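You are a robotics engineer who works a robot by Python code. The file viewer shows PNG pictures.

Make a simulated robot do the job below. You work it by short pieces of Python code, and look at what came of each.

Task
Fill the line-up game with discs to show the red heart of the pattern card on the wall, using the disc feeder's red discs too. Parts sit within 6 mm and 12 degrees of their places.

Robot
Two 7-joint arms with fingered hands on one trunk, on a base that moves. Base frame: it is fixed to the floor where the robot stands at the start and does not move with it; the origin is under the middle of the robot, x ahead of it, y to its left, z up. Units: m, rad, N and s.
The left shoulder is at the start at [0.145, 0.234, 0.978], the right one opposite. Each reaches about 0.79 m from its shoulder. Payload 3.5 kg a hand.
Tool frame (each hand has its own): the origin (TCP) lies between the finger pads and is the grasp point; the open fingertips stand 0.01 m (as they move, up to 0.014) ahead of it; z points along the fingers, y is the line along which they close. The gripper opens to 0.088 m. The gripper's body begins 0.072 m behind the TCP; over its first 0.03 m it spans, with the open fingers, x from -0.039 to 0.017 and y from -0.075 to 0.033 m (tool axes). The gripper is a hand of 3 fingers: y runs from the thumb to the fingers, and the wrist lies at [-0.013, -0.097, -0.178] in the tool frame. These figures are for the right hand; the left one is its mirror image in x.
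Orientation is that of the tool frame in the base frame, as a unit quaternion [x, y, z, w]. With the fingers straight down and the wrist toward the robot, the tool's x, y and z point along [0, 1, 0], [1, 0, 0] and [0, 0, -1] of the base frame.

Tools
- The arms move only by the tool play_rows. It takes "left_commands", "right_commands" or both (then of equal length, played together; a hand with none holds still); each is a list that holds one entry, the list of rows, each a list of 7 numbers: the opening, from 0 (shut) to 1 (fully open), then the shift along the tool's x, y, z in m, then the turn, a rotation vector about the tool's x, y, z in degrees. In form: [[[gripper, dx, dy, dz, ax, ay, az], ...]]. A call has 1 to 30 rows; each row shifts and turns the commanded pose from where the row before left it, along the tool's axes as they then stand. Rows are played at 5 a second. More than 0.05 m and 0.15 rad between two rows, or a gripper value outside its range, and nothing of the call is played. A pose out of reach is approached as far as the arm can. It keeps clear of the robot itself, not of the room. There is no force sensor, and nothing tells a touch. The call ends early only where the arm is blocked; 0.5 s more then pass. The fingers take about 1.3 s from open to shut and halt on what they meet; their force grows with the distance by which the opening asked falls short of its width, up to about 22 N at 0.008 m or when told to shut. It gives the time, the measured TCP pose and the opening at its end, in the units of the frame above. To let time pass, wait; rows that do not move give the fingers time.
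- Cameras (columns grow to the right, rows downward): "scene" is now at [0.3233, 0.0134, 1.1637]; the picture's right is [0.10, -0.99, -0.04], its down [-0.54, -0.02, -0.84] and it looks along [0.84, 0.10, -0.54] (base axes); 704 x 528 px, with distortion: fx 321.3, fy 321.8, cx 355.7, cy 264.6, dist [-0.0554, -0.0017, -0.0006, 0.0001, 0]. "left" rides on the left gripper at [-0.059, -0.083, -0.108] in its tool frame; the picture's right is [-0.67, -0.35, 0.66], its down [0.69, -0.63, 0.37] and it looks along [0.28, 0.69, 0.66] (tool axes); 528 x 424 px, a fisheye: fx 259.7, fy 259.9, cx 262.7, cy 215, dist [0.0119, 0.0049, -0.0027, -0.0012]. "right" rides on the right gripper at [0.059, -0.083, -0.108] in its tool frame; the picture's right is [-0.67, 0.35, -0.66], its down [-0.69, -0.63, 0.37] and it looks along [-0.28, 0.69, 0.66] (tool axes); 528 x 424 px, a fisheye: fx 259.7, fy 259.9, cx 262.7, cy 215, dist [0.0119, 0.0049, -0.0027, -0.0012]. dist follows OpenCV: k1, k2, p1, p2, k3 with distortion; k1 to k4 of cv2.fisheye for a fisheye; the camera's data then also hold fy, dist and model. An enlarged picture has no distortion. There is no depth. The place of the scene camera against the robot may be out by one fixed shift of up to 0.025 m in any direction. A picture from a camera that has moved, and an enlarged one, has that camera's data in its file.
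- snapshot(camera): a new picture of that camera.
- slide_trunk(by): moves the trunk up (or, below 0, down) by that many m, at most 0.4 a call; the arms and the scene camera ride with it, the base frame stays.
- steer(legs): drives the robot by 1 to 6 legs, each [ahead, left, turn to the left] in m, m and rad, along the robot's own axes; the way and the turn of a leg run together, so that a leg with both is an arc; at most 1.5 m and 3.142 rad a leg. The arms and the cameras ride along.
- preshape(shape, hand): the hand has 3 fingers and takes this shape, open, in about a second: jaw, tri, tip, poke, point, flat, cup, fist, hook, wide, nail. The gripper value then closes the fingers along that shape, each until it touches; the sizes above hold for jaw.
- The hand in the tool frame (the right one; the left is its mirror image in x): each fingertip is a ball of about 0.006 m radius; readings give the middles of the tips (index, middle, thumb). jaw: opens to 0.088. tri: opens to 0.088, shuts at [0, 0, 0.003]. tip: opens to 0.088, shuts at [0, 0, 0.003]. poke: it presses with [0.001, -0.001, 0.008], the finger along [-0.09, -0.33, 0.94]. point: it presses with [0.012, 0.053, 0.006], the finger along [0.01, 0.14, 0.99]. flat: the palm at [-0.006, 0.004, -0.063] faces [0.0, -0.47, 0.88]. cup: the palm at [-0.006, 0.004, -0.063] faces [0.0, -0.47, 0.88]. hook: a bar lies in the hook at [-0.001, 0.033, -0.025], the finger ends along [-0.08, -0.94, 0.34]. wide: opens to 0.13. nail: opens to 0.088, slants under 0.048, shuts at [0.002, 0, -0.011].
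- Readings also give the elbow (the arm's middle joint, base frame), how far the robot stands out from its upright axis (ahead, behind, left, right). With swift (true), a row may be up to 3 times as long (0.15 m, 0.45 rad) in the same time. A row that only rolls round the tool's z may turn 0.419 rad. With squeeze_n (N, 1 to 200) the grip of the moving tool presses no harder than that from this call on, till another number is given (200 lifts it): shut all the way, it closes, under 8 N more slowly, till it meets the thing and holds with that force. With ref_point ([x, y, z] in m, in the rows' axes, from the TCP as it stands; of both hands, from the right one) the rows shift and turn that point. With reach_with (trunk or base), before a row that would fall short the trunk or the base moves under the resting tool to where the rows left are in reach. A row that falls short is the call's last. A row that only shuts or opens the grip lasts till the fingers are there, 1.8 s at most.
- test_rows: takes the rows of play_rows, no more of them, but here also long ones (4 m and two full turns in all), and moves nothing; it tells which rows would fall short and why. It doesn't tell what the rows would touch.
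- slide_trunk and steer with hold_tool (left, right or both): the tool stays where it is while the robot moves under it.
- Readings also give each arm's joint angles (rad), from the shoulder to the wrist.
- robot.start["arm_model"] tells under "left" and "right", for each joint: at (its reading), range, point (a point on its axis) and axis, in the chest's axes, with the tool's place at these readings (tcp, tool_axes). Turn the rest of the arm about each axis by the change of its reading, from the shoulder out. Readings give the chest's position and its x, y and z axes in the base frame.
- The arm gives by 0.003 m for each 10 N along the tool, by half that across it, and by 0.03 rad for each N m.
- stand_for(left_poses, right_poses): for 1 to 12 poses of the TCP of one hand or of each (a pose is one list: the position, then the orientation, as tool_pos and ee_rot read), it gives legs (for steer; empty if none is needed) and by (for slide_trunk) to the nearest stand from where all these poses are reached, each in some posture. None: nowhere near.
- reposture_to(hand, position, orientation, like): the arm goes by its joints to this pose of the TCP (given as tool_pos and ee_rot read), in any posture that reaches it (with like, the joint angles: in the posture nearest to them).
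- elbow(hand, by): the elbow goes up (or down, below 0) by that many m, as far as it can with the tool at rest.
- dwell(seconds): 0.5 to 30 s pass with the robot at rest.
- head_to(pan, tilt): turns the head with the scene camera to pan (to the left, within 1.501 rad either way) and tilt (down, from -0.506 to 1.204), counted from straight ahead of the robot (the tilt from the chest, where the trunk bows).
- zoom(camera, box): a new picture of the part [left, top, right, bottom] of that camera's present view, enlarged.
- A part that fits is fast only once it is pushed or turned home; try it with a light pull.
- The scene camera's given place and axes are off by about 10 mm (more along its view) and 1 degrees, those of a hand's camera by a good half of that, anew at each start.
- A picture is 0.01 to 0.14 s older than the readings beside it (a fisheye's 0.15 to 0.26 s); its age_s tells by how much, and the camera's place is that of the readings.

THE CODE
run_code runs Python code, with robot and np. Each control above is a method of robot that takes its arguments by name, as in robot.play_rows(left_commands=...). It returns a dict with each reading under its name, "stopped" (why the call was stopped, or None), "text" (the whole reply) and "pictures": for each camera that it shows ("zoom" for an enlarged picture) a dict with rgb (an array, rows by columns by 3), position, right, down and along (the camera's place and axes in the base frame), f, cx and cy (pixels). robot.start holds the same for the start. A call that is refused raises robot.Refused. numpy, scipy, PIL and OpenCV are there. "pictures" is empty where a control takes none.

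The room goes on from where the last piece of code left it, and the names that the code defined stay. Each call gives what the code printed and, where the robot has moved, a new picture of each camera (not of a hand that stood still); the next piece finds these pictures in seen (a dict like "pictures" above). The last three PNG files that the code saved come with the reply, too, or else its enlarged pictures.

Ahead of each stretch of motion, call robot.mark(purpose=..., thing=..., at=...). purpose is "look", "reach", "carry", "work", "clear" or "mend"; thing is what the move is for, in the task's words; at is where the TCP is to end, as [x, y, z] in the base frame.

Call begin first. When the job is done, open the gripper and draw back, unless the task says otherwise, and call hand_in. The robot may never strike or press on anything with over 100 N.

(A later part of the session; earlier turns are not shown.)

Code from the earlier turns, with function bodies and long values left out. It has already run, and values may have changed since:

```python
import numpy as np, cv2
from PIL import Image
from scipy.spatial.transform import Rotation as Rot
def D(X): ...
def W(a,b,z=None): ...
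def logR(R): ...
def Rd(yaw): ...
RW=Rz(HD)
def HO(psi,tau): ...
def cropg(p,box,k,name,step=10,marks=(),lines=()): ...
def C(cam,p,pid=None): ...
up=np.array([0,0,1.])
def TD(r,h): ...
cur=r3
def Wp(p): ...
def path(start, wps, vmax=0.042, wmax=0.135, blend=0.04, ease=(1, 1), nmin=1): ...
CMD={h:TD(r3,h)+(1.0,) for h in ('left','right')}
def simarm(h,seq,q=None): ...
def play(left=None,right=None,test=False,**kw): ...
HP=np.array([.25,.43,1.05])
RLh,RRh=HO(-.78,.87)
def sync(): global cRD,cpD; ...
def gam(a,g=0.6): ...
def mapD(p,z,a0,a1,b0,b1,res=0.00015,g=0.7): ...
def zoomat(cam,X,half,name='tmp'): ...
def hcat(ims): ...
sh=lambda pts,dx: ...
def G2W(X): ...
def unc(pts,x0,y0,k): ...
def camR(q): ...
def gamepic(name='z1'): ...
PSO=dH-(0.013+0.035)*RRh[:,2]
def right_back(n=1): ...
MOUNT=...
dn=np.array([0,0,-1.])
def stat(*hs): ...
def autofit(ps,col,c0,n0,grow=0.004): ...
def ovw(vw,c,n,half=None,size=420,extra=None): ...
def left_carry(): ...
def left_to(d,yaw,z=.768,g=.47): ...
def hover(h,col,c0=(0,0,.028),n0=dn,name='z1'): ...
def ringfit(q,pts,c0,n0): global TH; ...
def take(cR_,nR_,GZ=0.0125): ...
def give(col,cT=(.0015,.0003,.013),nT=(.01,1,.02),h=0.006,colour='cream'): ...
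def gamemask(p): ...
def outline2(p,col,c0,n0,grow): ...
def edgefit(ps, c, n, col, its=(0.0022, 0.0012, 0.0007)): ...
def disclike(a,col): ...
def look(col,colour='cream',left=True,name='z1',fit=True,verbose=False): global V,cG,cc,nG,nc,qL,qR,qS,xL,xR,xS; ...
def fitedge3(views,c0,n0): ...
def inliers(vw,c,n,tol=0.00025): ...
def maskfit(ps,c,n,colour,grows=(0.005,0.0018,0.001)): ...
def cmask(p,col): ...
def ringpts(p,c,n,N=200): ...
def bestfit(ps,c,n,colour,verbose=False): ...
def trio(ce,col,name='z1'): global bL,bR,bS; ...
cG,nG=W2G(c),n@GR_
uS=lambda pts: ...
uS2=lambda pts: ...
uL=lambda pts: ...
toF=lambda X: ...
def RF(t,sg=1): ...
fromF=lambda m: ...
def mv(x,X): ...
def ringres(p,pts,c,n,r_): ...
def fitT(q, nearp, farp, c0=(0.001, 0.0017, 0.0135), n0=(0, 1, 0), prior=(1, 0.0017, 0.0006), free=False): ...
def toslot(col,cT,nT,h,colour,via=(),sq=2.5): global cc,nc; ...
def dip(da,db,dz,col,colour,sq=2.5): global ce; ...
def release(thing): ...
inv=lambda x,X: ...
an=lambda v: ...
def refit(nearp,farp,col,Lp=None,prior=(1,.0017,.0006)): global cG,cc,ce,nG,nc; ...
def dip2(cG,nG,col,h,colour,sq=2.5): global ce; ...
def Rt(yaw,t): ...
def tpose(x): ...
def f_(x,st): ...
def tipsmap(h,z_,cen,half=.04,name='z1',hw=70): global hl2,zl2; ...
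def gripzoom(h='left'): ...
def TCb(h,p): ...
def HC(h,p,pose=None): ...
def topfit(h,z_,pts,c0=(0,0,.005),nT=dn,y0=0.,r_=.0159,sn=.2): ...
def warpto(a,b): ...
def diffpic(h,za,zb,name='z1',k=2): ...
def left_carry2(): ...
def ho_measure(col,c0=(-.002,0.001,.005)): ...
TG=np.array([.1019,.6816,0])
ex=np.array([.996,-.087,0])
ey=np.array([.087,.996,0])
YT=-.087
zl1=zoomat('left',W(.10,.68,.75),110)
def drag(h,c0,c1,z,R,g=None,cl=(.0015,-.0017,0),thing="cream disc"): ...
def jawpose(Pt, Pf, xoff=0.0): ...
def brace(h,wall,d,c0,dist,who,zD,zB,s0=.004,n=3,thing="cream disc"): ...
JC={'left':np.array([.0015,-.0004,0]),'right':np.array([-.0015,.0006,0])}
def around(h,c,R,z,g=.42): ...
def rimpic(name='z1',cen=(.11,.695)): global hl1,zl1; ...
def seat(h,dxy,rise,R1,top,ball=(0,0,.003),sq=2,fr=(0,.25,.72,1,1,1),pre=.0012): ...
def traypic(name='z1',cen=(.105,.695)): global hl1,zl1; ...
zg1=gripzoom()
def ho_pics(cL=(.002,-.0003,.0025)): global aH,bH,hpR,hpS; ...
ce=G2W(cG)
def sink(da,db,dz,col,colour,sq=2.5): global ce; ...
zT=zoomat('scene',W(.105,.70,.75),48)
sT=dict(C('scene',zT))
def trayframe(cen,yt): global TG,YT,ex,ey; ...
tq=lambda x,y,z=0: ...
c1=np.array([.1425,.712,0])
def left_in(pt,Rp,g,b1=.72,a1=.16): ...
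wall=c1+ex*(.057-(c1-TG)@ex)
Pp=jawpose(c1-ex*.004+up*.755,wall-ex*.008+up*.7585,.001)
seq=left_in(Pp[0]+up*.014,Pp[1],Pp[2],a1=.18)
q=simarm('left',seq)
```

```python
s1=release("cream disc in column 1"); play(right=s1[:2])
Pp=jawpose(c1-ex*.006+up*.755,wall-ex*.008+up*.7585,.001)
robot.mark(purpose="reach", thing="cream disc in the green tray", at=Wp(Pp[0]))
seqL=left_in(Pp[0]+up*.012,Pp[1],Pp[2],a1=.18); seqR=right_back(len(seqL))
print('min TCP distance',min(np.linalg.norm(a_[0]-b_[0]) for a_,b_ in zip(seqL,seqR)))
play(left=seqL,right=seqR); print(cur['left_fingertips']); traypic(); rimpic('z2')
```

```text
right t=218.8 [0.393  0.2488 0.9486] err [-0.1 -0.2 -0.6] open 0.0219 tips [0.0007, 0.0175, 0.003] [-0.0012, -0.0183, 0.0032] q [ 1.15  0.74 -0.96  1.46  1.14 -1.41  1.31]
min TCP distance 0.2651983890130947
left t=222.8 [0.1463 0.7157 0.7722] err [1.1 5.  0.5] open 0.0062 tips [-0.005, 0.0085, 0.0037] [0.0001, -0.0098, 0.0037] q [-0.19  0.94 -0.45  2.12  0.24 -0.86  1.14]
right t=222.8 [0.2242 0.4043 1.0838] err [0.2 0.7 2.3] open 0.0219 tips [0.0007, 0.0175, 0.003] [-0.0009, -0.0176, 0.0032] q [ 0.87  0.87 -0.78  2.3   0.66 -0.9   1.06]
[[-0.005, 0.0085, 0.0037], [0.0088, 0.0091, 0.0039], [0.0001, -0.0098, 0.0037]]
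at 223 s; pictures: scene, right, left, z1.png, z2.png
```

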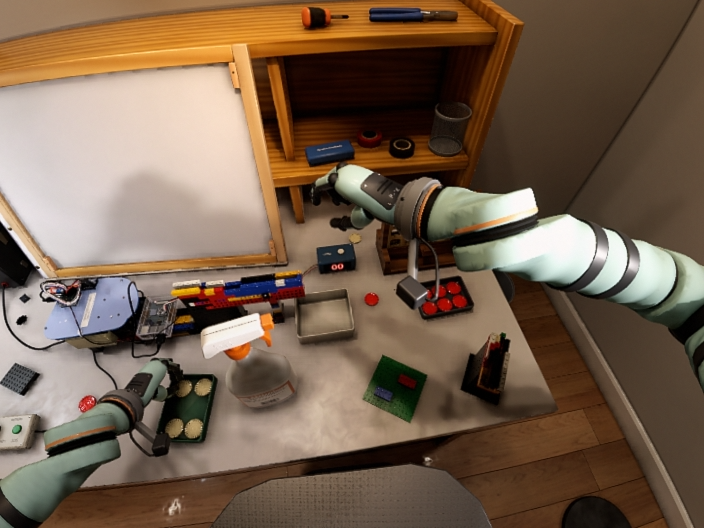

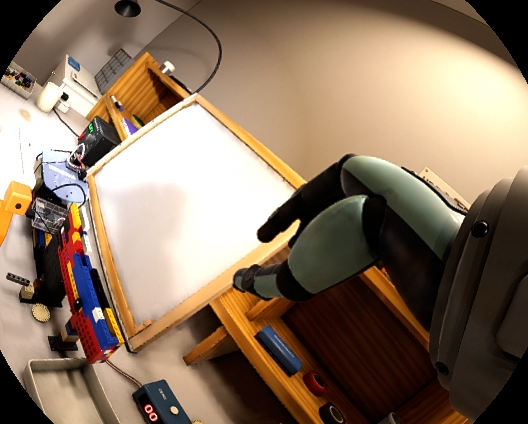

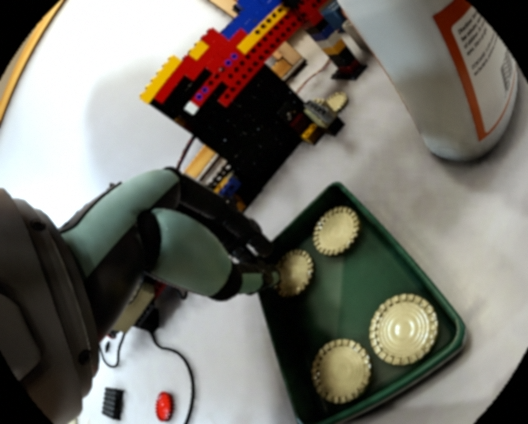

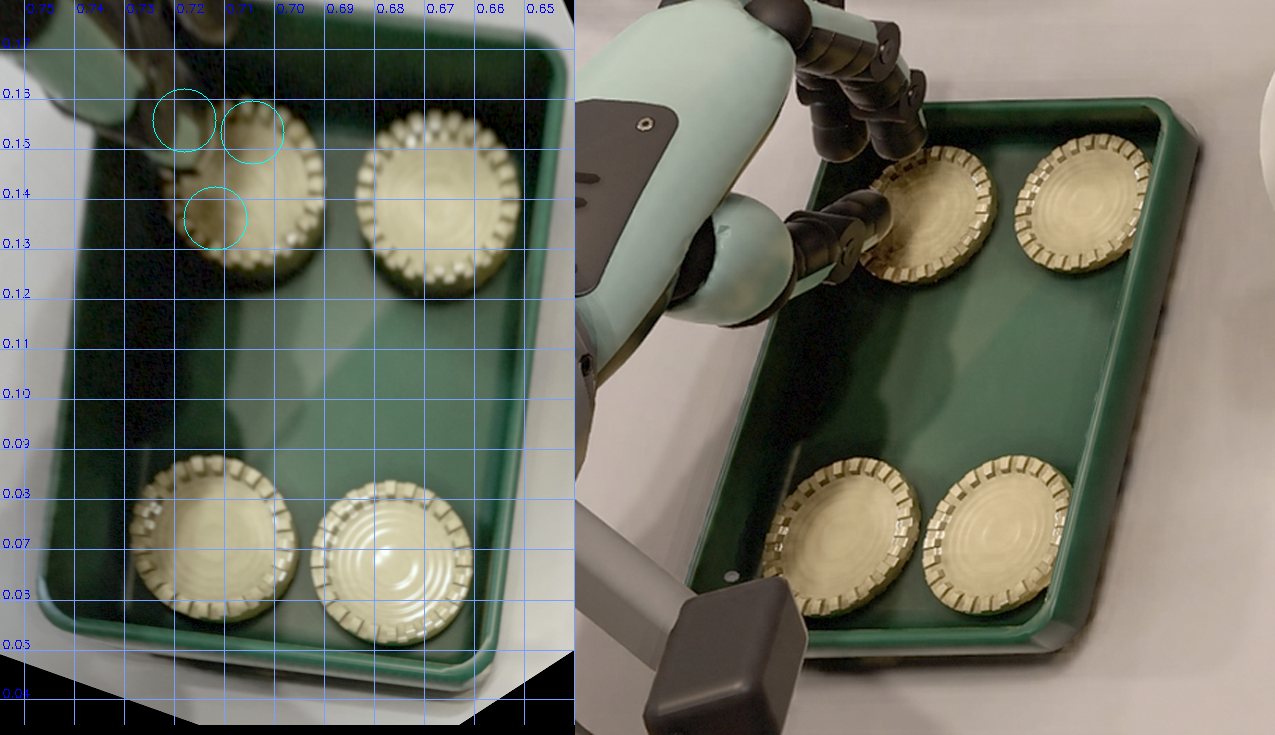

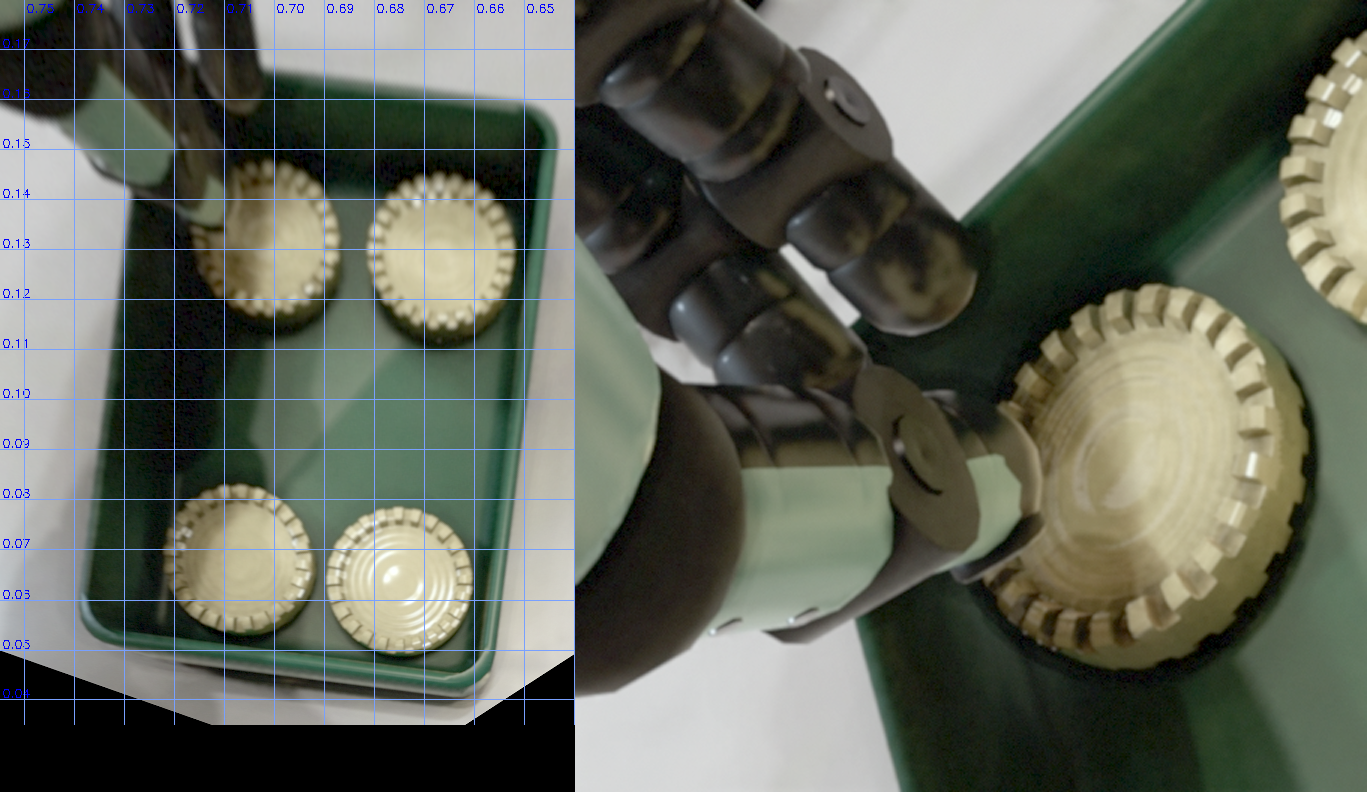

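```python
def nowerr(h,z_):
    t,M=MOUNT[h]; Rc=camR(z_)@M.T; P_=np.array(z_['position'])-Rc@t
    return np.round((D(P_)-CMD[h][0])*1e3,1),np.round(logR(RW.T@Rc@CMD[h][1].T),4)
print(nowerr('left',zl1), TD(cur,'left')[0]-CMD['left'][0], logR(TD(cur,'left')[1]@CMD['left'][1].T))
print(cur['text'][:1500])
```

```text
(array([-0.7,  3.5,  1.6]), array([-0.0014,  0.0041, -0.0038])) [0.0011 0.005  0.0005] [ 0.0006  0.0052 -0.0057]
clock: 222.8
left_tool_pos: [0.9397, -0.1171, 0.7722]
left_ee_rot: [0.51, 0.855, 0.077, 0.046]
left_opening: 0.0062
left_shape: jaw
left_fingertips: [[-0.005, 0.0085, 0.0037], [0.0088, 0.0091, 0.0039], [0.0001, -0.0098, 0.0037]]
left_joint angles: [-0.188, 0.939, -0.447, 2.119, 0.237, -0.857, 1.14]
left_elbow: [0.5451, -0.1654, 1.0096]
right_tool_pos: [1.1856, -0.3233, 1.0838]
right_ee_rot: [0.073, 0.937, 0.342, 0.025]
right_opening: 0.0219
right_shape: tip
right_fingertips: [[0.0007, 0.0175, 0.003], [-0.0075, -0.0029, -0.0403], [-0.0009, -0.0176, 0.0032]]
right_joint angles: [0.867, 0.867, -0.785, 2.299, 0.661, -0.902, 1.058]
right_elbow: [1.2521, -0.7749, 1.0793]
left joints allow a turn about the tool's z of: [4.887, -1.571]
right joints allow a turn about the tool's z of: [1.396, -0.698]
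trunk travel left (down, up): [-0.275, 0.18]
robot x, y, heading: [0.8092, -0.557, 0.574]
stands out: [0.471, 0.256, 0.555, 0.494]
chest position: [0.8047, -0.5621, 1.2]
chest axes: [[0.836, 0.5416, -0.0883], [-0.5438, 0.8392, -0.0005], [0.0738, 0.0484, 0.9961]]
head pan, tilt: [-0.098, 0.852]
at 223 s; pictures: none, as the robot has not moved
```

```python
c1=np.array([.1435,.7068,0]); wall=c1+ex*.0192
seq=brace('left',wall,-ex,c1,.024,'thumb',.7548,.7585,s0=.006,n=4)
seq=[(p,R,CMD['left'][2]) for p,R,g in seq[:-4]]+seq[-4:]
play(left=seq,squeeze_n=5); print(cur['left_fingertips']); traypic(); print(nowerr('left',zl1))
```

```text
left t=224.9 [0.1326 0.7063 0.7619] err [-1.2 -0.7  2.3] open 0.0366 tips [-0.0055, 0.0206, 0.0025] [0.0002, -0.0256, 0.0024] q [-0.16  0.93 -0.48  2.12  0.34 -0.96  1.13]
[[-0.0055, 0.0206, 0.0025], [0.0101, 0.0239, 0.0022], [0.0002, -0.0256, 0.0024]]
(array([ 0.1, -0.6,  5.1]), array([ 0.0027,  0.0023, -0.0001]))
at 226 s; pictures: scene, left, z1.png
```

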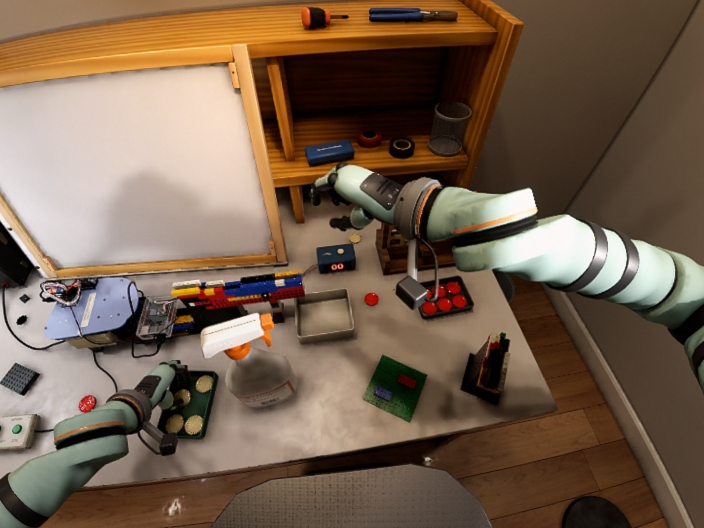

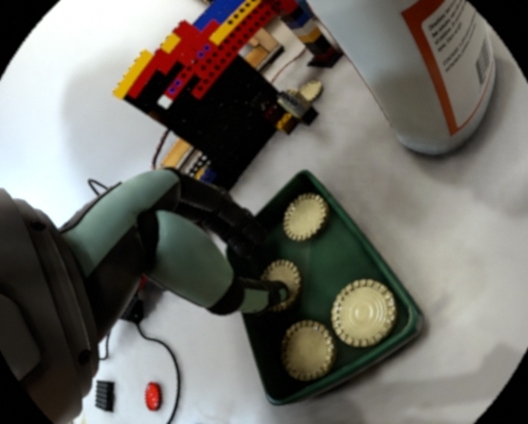

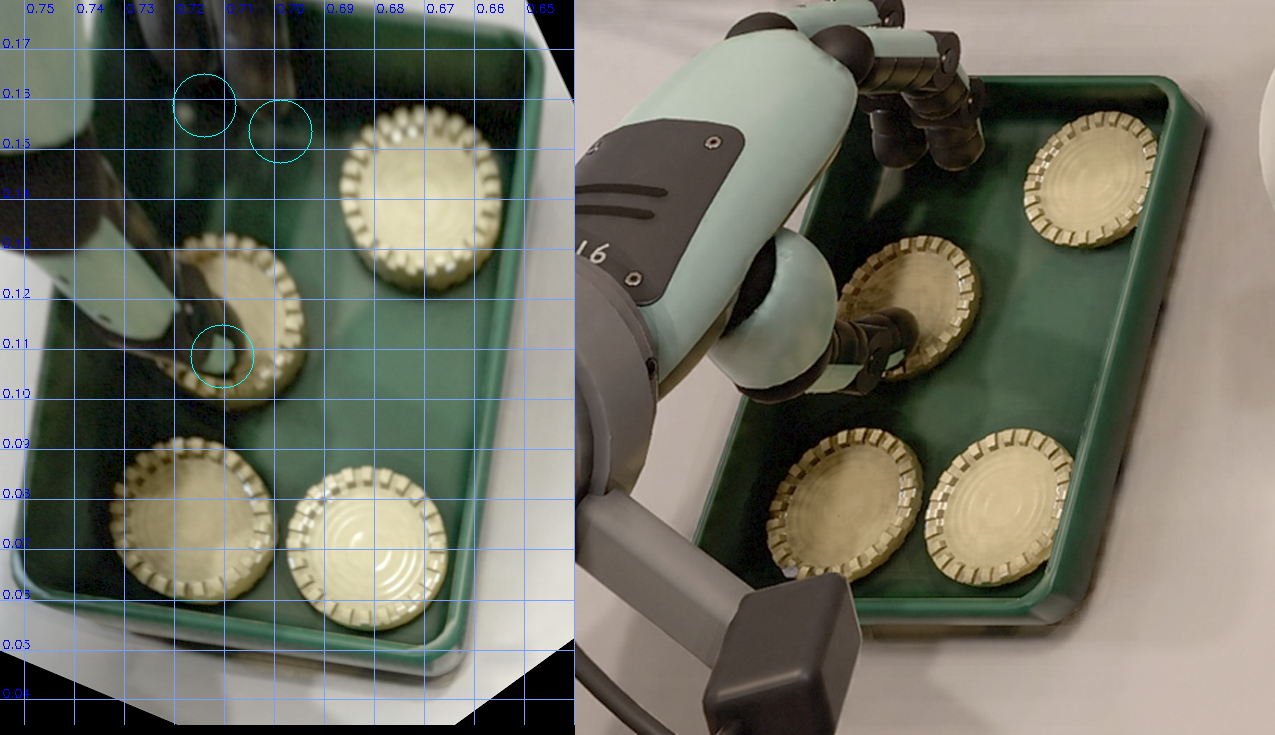

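```python
def above(h,c,R,z,g=.42,rise=.005):
    p0,R0,g0=CMD[h]; pg=np.array([c[0],c[1],z])-R@JC[h]; top=max(p0[2]+rise,z+.002)
    Rm=Rot.from_matrix([R0,R]).mean().as_matrix()
    return [(p0+up*rise,R0,g0),(np.array([*((p0+pg)/2)[:2],top+.001]),Rm,g0),(np.array([*pg[:2],top]),R,g),(pg,R,g)]
Rj=Rd(YT); g_=CMD['left'][2]; print(g_)
robot.mark(purpose="reach", thing="cream disc in the green tray", at=Wp((.122,.7115,.752)))
play(left=above('left',(.1225,.7115),Rj,.7605,g=g_,rise=.006)); print(cur['left_fingertips']); traypic(); print(nowerr('left',zl1)); zg0=gripzoom()
```

```text
0.3283426107568498
left t=227.4 [0.1227 0.7089 0.7616] err [ 0.  -1.1  1.1] open 0.0299 tips [-0.0055, 0.0206, 0.0025] [0.0002, -0.021, 0.002] q [-0.13  0.97 -0.5   2.14  0.48 -1.06  1.13]
[[-0.0055, 0.0206, 0.0025], [0.0085, 0.02, 0.003], [0.0002, -0.021, 0.002]]
(array([0.8, 0.1, 3.4]), array([ 0.0027, -0.0011, -0.0023]))
at 227 s; pictures: scene, left, z1.png
```

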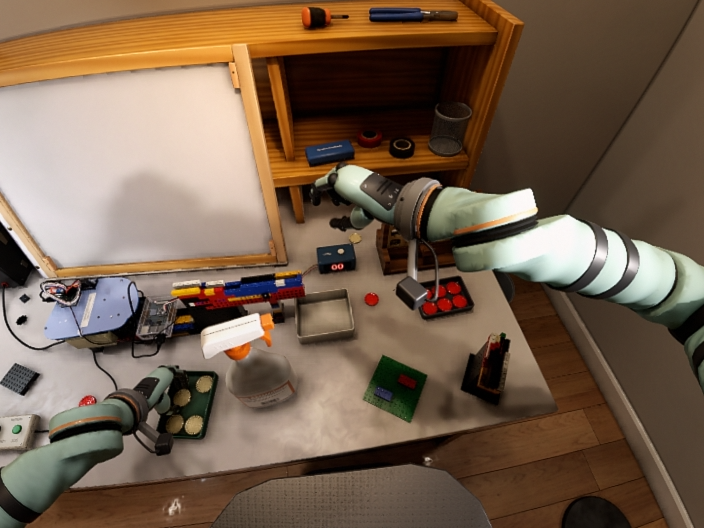

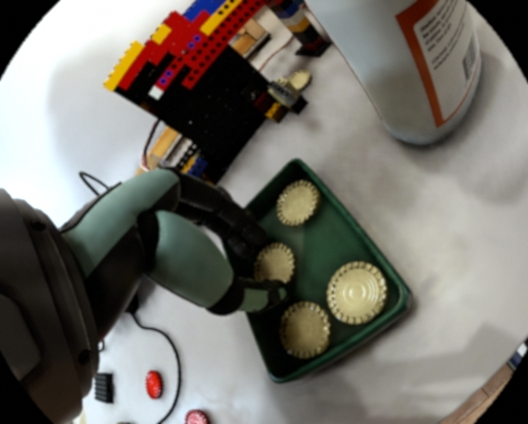

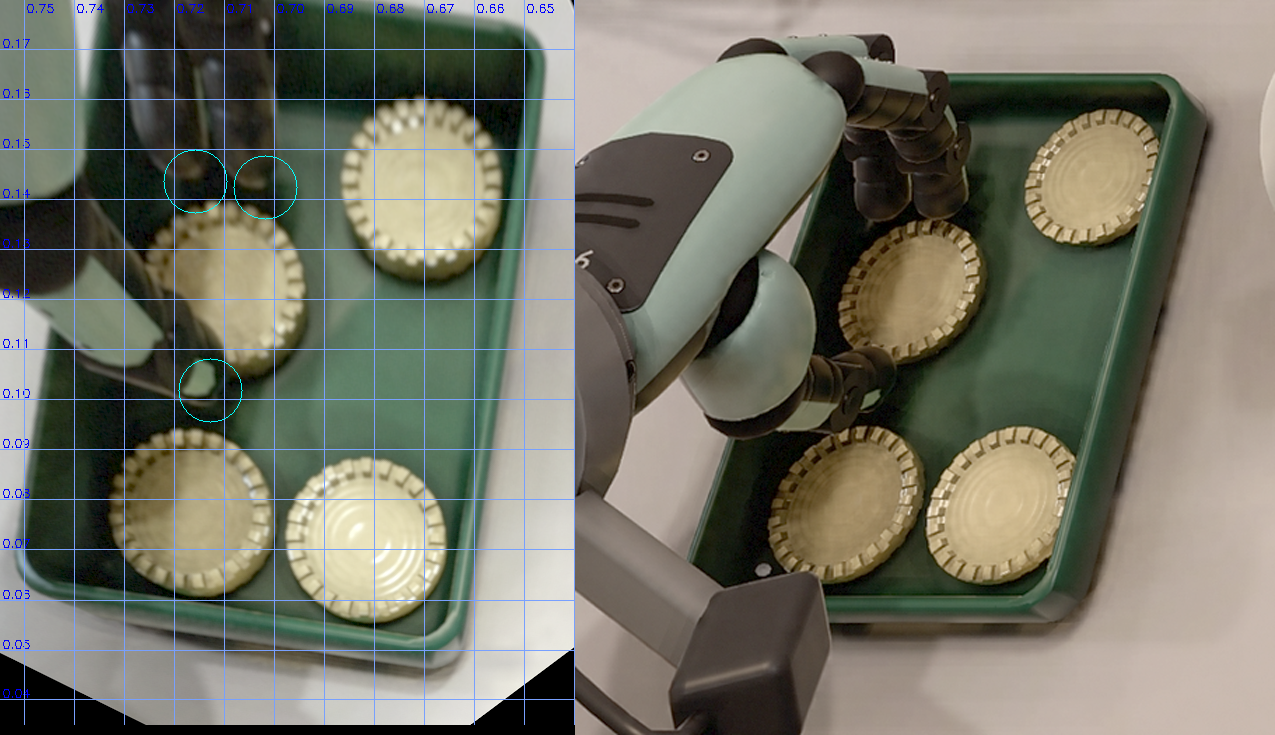

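```python
def down_close(h,c,R,z,g=.42,sq=2):
    p0,R0,g0=CMD[h]; pg=np.array([c[0],c[1],z])-R@JC[h]; dz=p0[2]-z
    play(**{h:[(pg+up*dz*.9,R,g),(pg+up*dz*.55,R,g),(pg+up*dz*.2,R,g),(pg,R,g)]})
    t0=cur[h+'_fingertips']; play(**{h:[(pg,R,0)]*2},squeeze_n=sq); print(t0,cur[h+'_fingertips'])
down_close('left',(.1247,.7105),Rj,.7522)
rimpic(); zg2=gripzoom(); print(nowerr('left',zg2))
```

```text
left t=228.5 [0.1251 0.7101 0.7528] err [0.2 1.2 0.6] open 0.0362 tips [-0.0044, 0.0242, 0.0028] [-0.0003, -0.0255, 0.0023] q [-0.12  0.96 -0.51  2.11  0.46 -1.04  1.12]
left t=229.4 [0.1253 0.71   0.753 ] err [0.4 1.1 0.8] open 0.0286 tips [-0.0048, 0.0195, 0.0035] [0.0005, -0.0216, 0.0025] q [-0.12  0.96 -0.51  2.11  0.46 -1.04  1.12]
[[-0.0044, 0.0242, 0.0028], [0.0091, 0.0247, 0.003], [-0.0003, -0.0255, 0.0023]] [[-0.0048, 0.0195, 0.0035], [0.0089, 0.0202, 0.0025], [0.0005, -0.0216, 0.0025]]
(array([1.1, 0.2, 2.8]), array([ 0.0046,  0.0007, -0.0019]))
at 229 s; pictures: scene, left, z1.png
```

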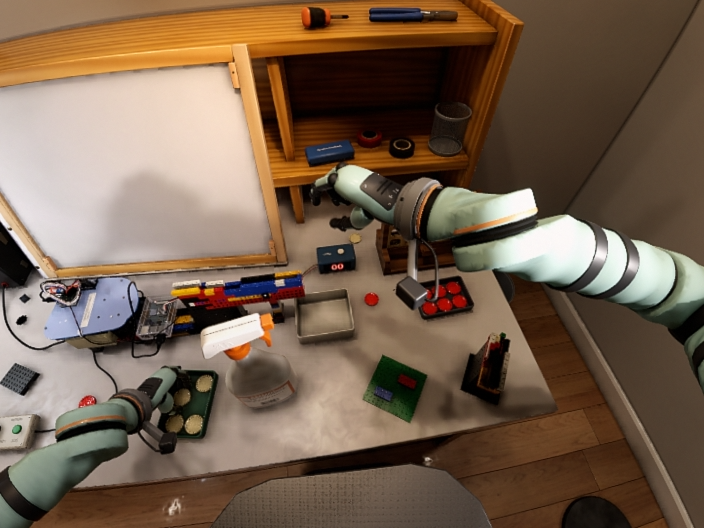

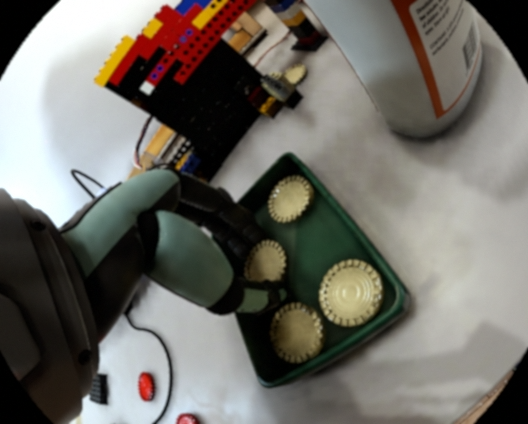

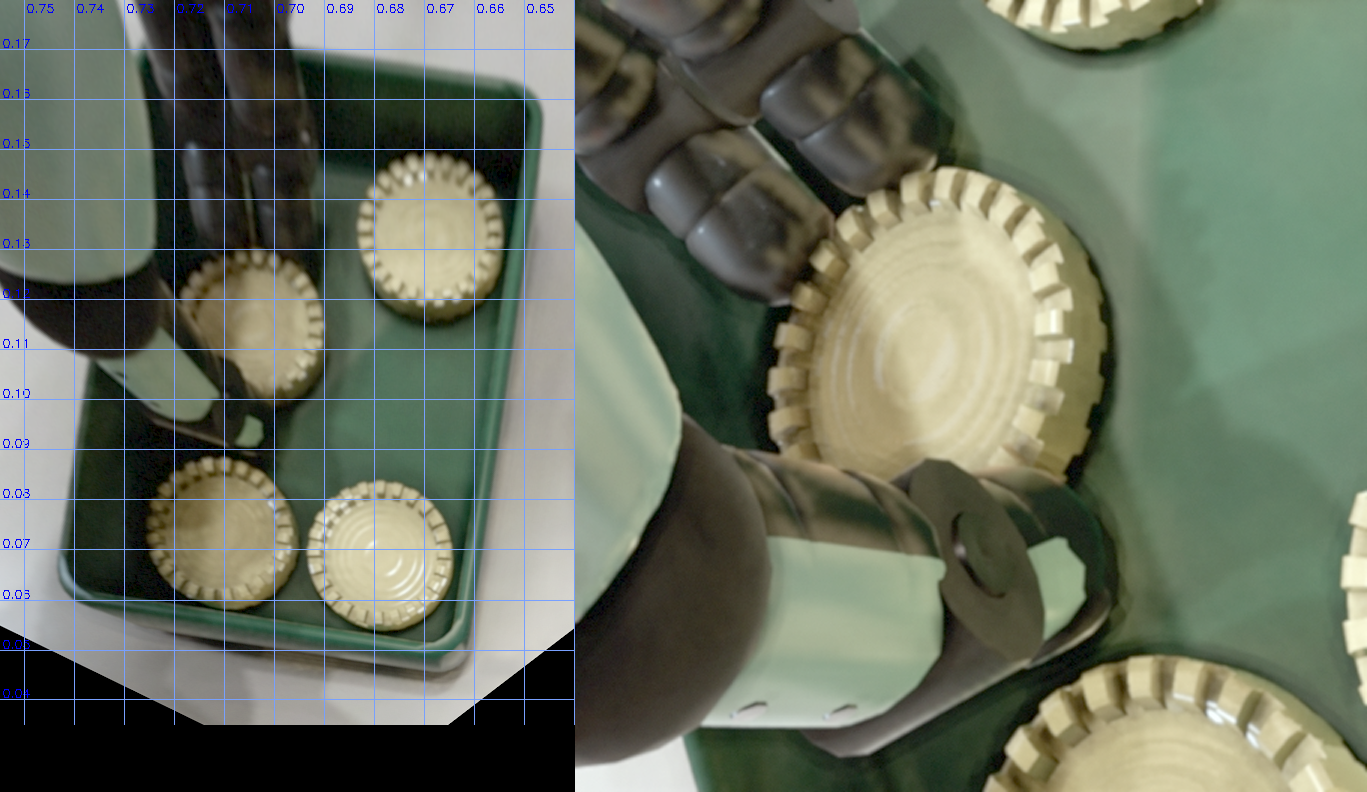

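```python
pts=unc(sh([(768,380),(770,420),(775,340),(792,295),(812,255),(835,220),(868,195),(900,178),(940,168),(975,172),(1010,188),(1040,215),(1062,260),(1073,305),(1074,350),(1065,400)],575),0,0,1.5)
c,n=topfit('left',zg2,pts,nT=dn,y0=-.0007,sn=.01); cD=CMD['left'][0]+CMD['left'][1]@c; print(cD)
def doseat(h,c,tgt,R1,rise0=.015,thing="cream disc",top=.026):
    cD=CMD[h][0]+CMD[h][1]@c
    robot.mark(purpose="work", thing=thing+", seated deeper in the fingers on a corner", at=Wp((tgt[0],tgt[1],CMD[h][0][2]+rise0)))
    seat(h,(tgt[0]-cD[0],tgt[1]-cD[1]),rise0-(c[2]-.007),R1,top,ball=(c[0],c[1],.003),pre=0)
    global zg1; print(cur[h+'_fingertips']); zg1=gripzoom(h); Image.fromarray(cropg(dict(rgb=gam(zg1['rgb'],.55)),(0,0,528,528),2,None)).save('z1.png')
if c[2]<.0079: doseat('left',c,(.1629,.7157),Rd(0.))
```

```text
disc in tool [ 1.15 -0.77  6.8 ] [-0.003 -0.022 -1.   ] r 16.16 rms 0.86
[0.1243 0.7102 0.7454]
left t=231.1 [0.1645 0.7147 0.7686] err [0.8 0.1 1.2] open 0.0284 tips [-0.0048, 0.0195, 0.0035] [0.001, -0.0203, 0.0028] q [-0.02  0.92 -0.48  2.08  0.55 -1.19  1.23]
[[-0.0048, 0.0195, 0.0035], [0.0086, 0.0193, 0.0034], [0.001, -0.0203, 0.0028]]
at 231 s; pictures: scene, left, z1.png
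```

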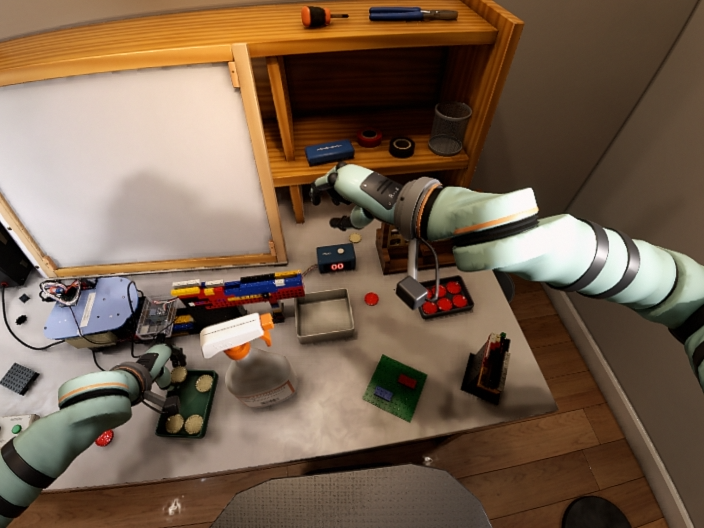

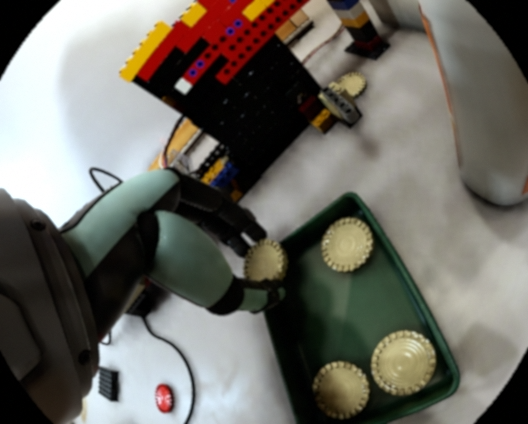

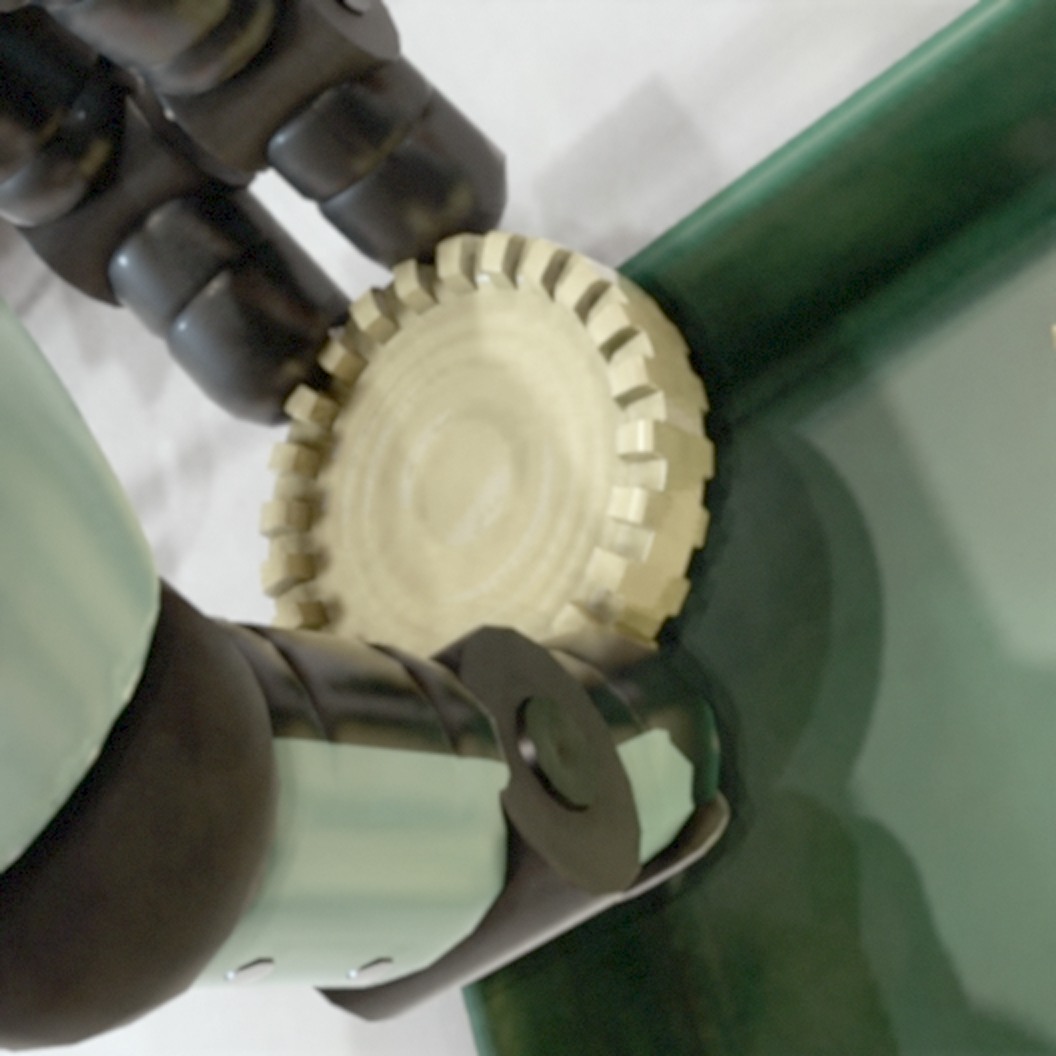

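```python
pts1=unc([(260,520),(261,575),(268,458),(285,405),(318,358),(352,305),(395,268),(440,240),(490,231),(535,238),(575,255),(612,285),(640,335),(652,385),(655,440),(648,505),(630,565),(272,615)],0,0,2)
c,n=topfit('left',zg1,pts1,y0=-.0003); diffpic('left',zg2,zg1,'z1',1.6)
```

```text
disc in tool [ 0.65 -0.23  4.35] [-0.017  0.002 -1.   ] r 15.60 rms 0.96
at 231 s; pictures: z1.png
```

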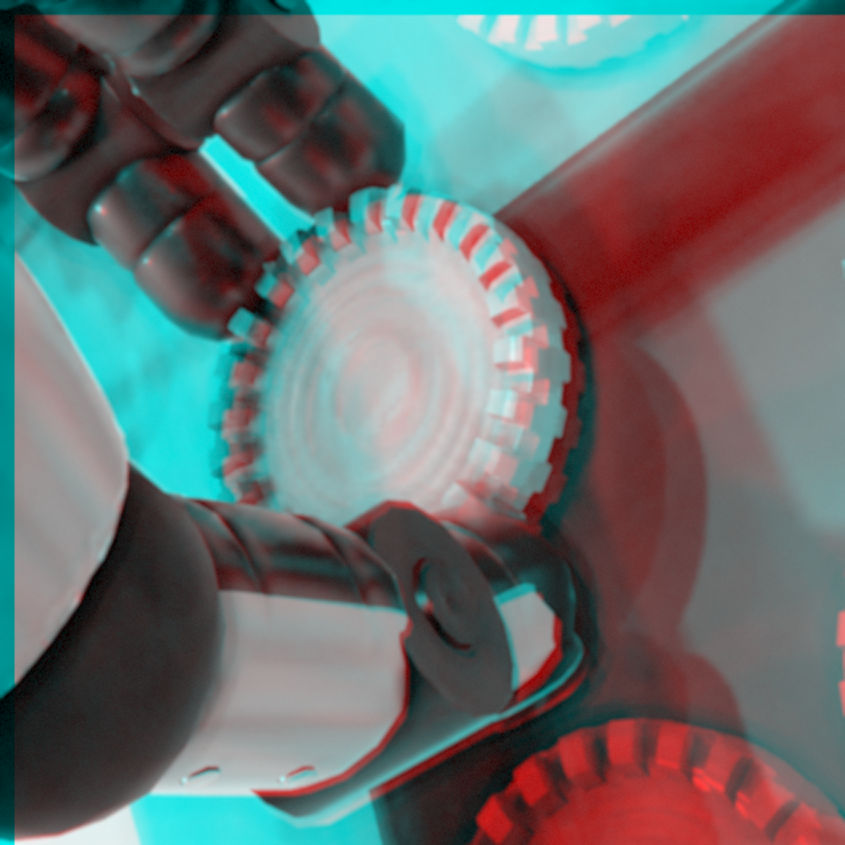

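```python
p,R,_=CMD['left']; play(left=[(p-up*.0016,R,0)],squeeze_n=2)
zg2=gripzoom(); diffpic('left',zg1,zg2,'z1',1.6)
```

```text
left t=231.4 [0.1636 0.7142 0.7691] err [-0.  -0.4  3.3] open 0.0284 tips [-0.0048, 0.0195, 0.0035] [0.001, -0.0203, 0.0028] q [-0.02  0.92 -0.48  2.08  0.55 -1.18  1.22]
at 231 s; pictures: scene, z1.png
```

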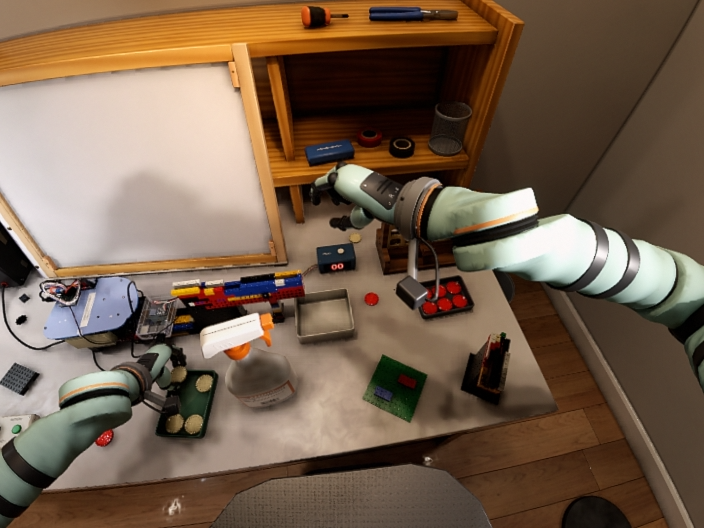

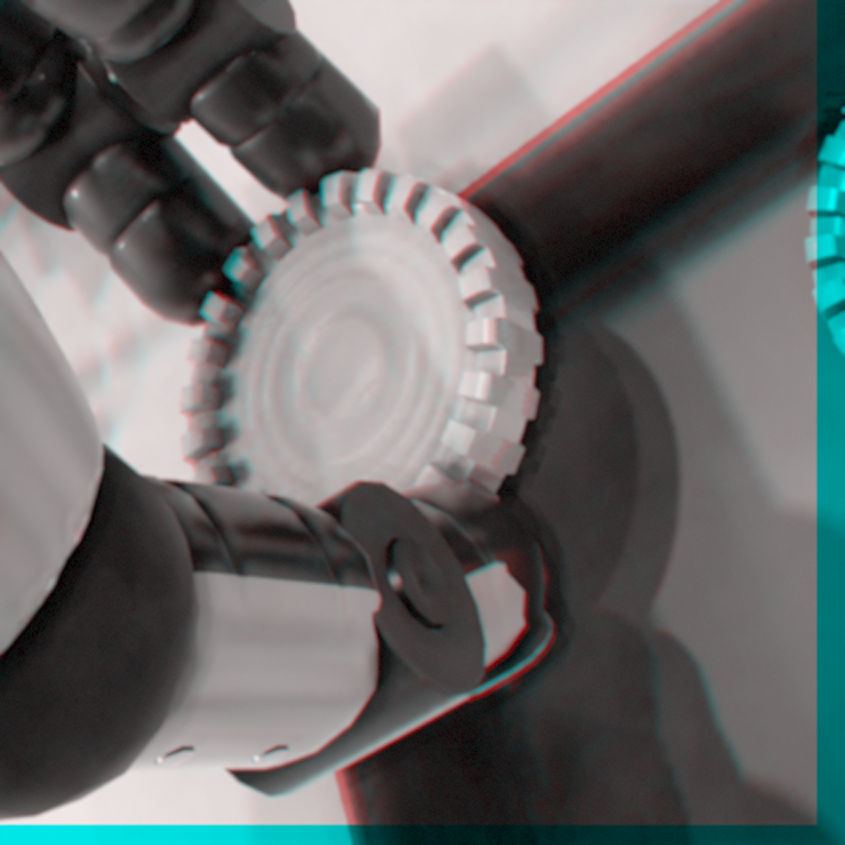

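```python
import inspect
print(HP,RLh,RRh,PSO); print(CMD); stat()
zg1=gripzoom('left'); Image.fromarray(cropg(dict(rgb=gam(zg1['rgb'],.55)),(0,0,528,528),2,None)).save('z1.png')
gamepic('z2')
```

```text
[0.25 0.43 1.05] [[ 0.4535  0.7109 -0.5375]
 [ 0.4584 -0.7033 -0.5434]
 [-0.7643  0.     -0.6448]] [[-0.7109  0.5375  0.4535]
 [ 0.7033  0.5434  0.4584]
 [-0.      0.6448 -0.7643]] [0.2239 0.4036 1.0815]
{'left': (array([0.1637, 0.7146, 0.7658]), array([[ 0.,  1.,  0.],
       [ 1.,  0.,  0.],
       [ 0.,  0., -1.]]), 0), 'right': (array([0.2239, 0.4036, 1.0815]), array([[-0.7109,  0.5375,  0.4535],
       [ 0.7033,  0.5434,  0.4584],
       [ 0.    ,  0.6448, -0.7643]]), 0.26)}
left t=231.4 [0.1636 0.7142 0.7691] err [-0.  -0.4  3.3] open 0.0284 tips [-0.0048, 0.0195, 0.0035] [0.001, -0.0203, 0.0028] q [-0.02  0.92 -0.48  2.08  0.55 -1.18  1.22]
right t=231.4 [0.2238 0.4046 1.0837] err [-0.1  0.9  2.2] open 0.0219 tips [0.0007, 0.0175, 0.003] [-0.0009, -0.0176, 0.0032] q [ 0.87  0.87 -0.78  2.3   0.66 -0.91  1.06]
at 231 s; pictures: z1.png, z2.png
```

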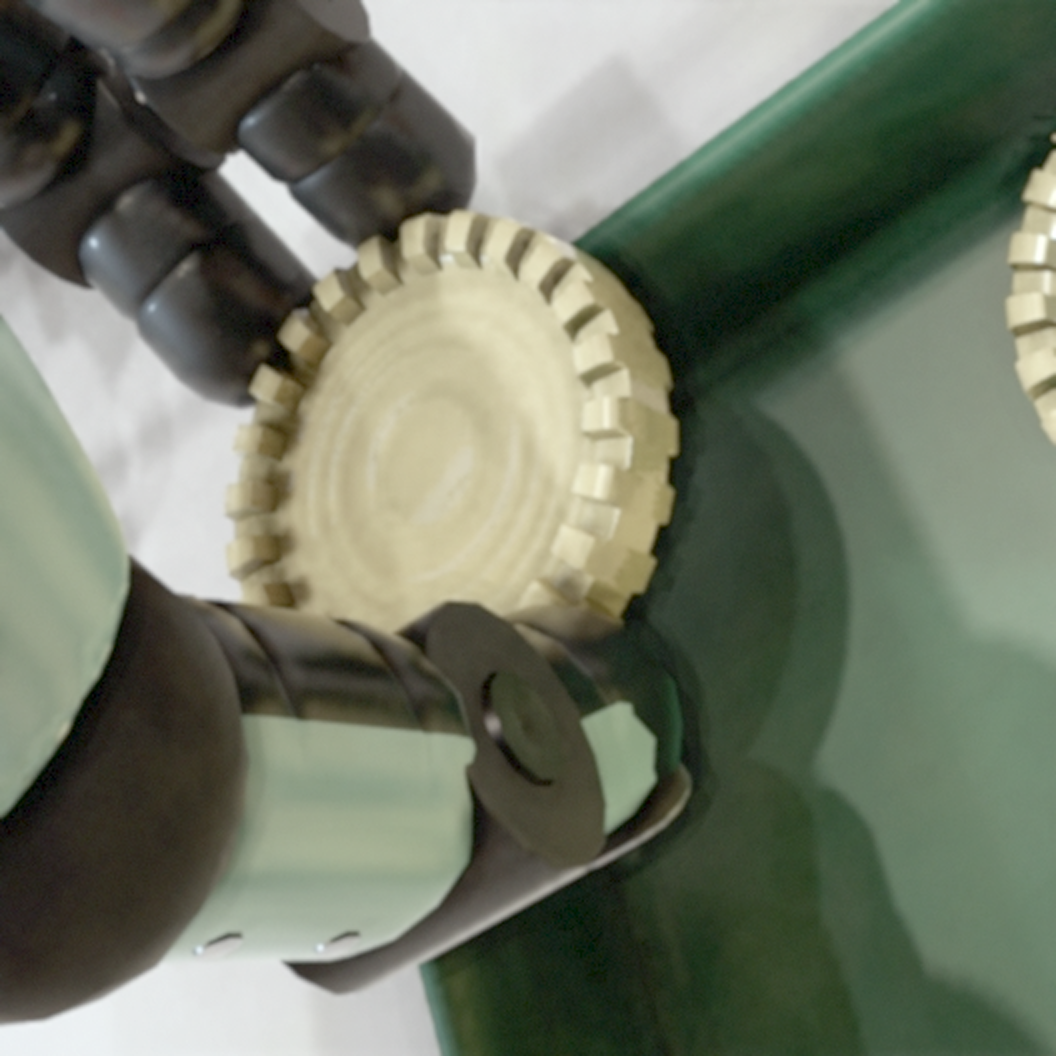

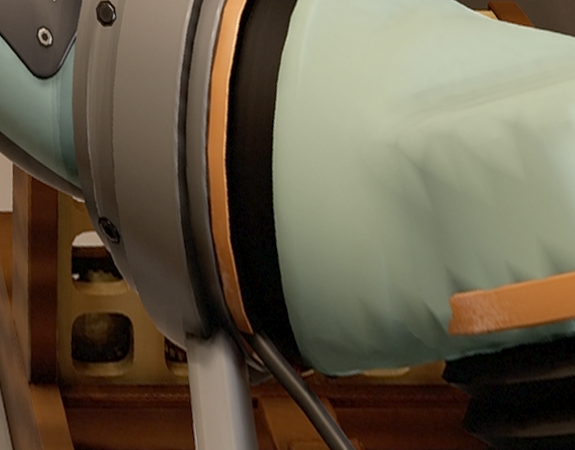

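```python
zg0=gripzoom('left')
robot.mark(purpose="carry", thing="cream disc to the right hand", at=Wp(HP))
p,R,_=CMD['left']
seq=[(p+up*.003,R,0),(p+up*.009,R,0),(p+np.array([0,.001,.02]),Rd(-.03),0),(p+np.array([0,.002,.038]),Rd(-.09),0),(p+np.array([0.001,.003,.06]),Rd(-.17),0)]
play(left=seq,squeeze_n=4)
zg1=gripzoom('left'); diffpic('left',zg0,zg1)
```

```text
left t=232.9 [0.1653 0.7164 0.8246] err [ 0.7 -1.2 -1.2] open 0.0273 tips [-0.0048, 0.0193, 0.0032] [-0.0002, -0.0208, 0.0022] q [ 0.02  1.1  -0.43  2.2   0.77 -1.15  1.1 ]
at 233 s; pictures: scene, left, z1.png
```

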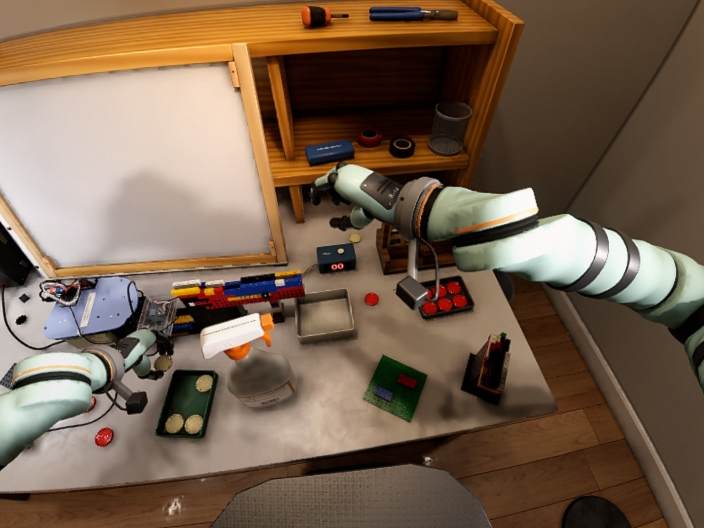

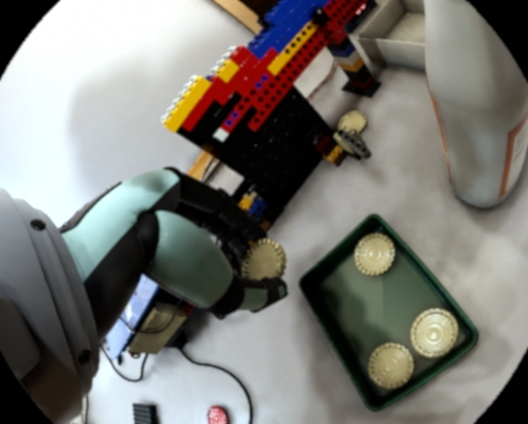

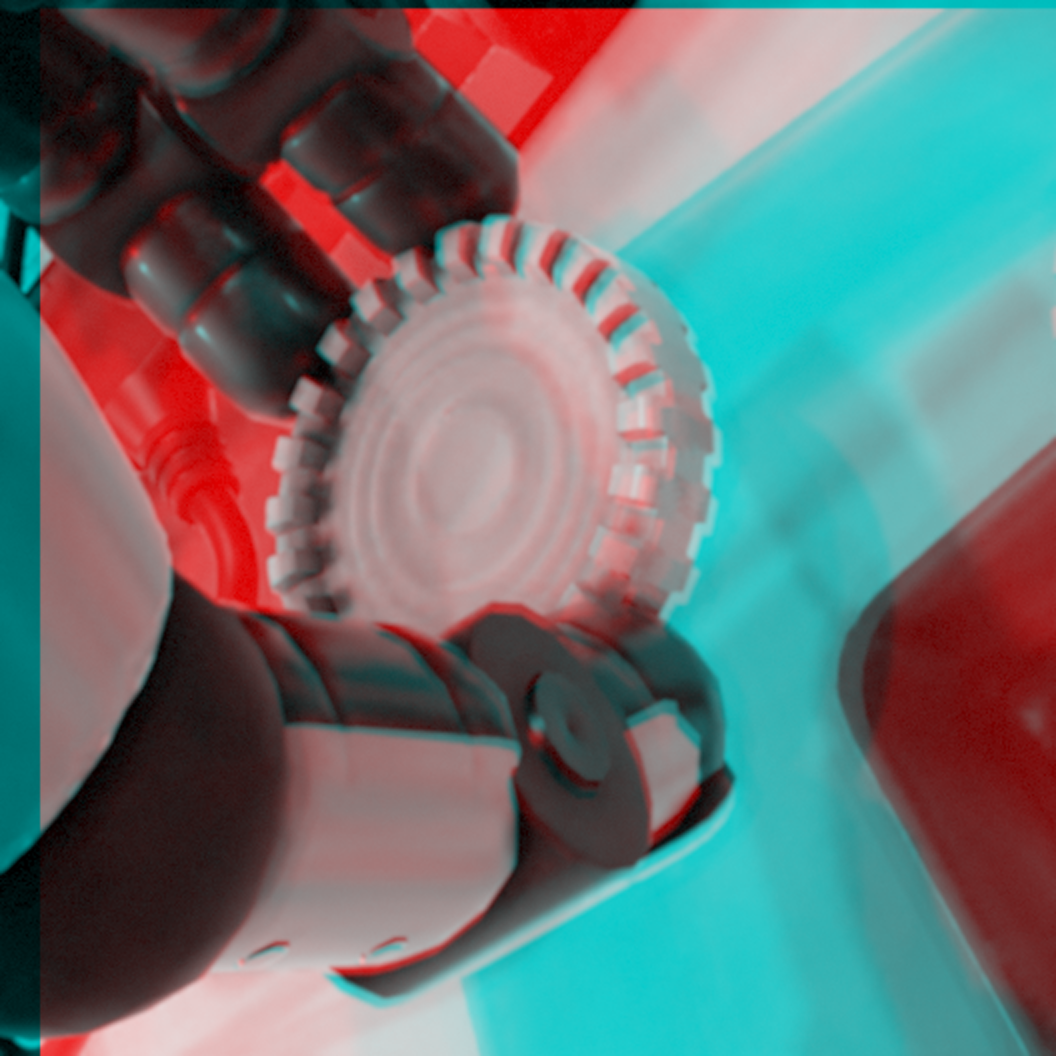

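```python
sync()
seq=path(CMD['left'],[((.17,.73,.93),Rd(-.7),0),((.25,.68,1.06),HO(-.5,.3)[0],0),(HP,RLh,0)],vmax=.033,wmax=.12)
simarm('left',seq)
for s_ in seq: print(np.round(s_[0],3),end=' ')
```

```text
left 19 rows; bottle 0.083 margin 0.27 err 0.0002 |q6| 0.77 dq 0.19 [ 1.01  0.77 -0.71  1.64  2.16 -1.19  0.67] elbow [0.09 0.81 1.09]
[0.165 0.718 0.833] [0.166 0.721 0.854] [0.167 0.724 0.877] [0.168 0.726 0.899] [0.173 0.727 0.923] [0.182 0.722 0.947] [0.196 0.714 0.973] [0.212 0.704 0.999] [0.228 0.694 1.024] [0.241 0.68  1.045] [0.248 0.658 1.056] [0.25  0.628 1.058] [0.25  0.597 1.057] [0.25  0.565 1.055] [0.25  0.533 1.054] [0.25  0.501 1.053] [0.25  0.469 1.052] [0.25 0.44 1.05] [0.25 0.43 1.05]
at 233 s; pictures: none, as the robot has not moved
```

```python
play(left=seq,squeeze_n=4)
zg2=gripzoom('left'); diffpic('left',zg1,zg2,'z2',1.5)
ho_pics((.0007,-.0007,.0045))
```

```text
left t=237.6 [0.2508 0.4305 1.0509] err [0.8 0.5 0.9] open 0.0252 tips [-0.0048, 0.0193, 0.0032] [0.0007, -0.02, 0.0033] q [ 1.02  0.78 -0.72  1.64  2.16 -1.18  0.67]
nominal in right frame [ 0.7  3.5 48.7] [ 0.  1. -0.]
at 238 s; pictures: scene, left, z2.png, z1.png
```

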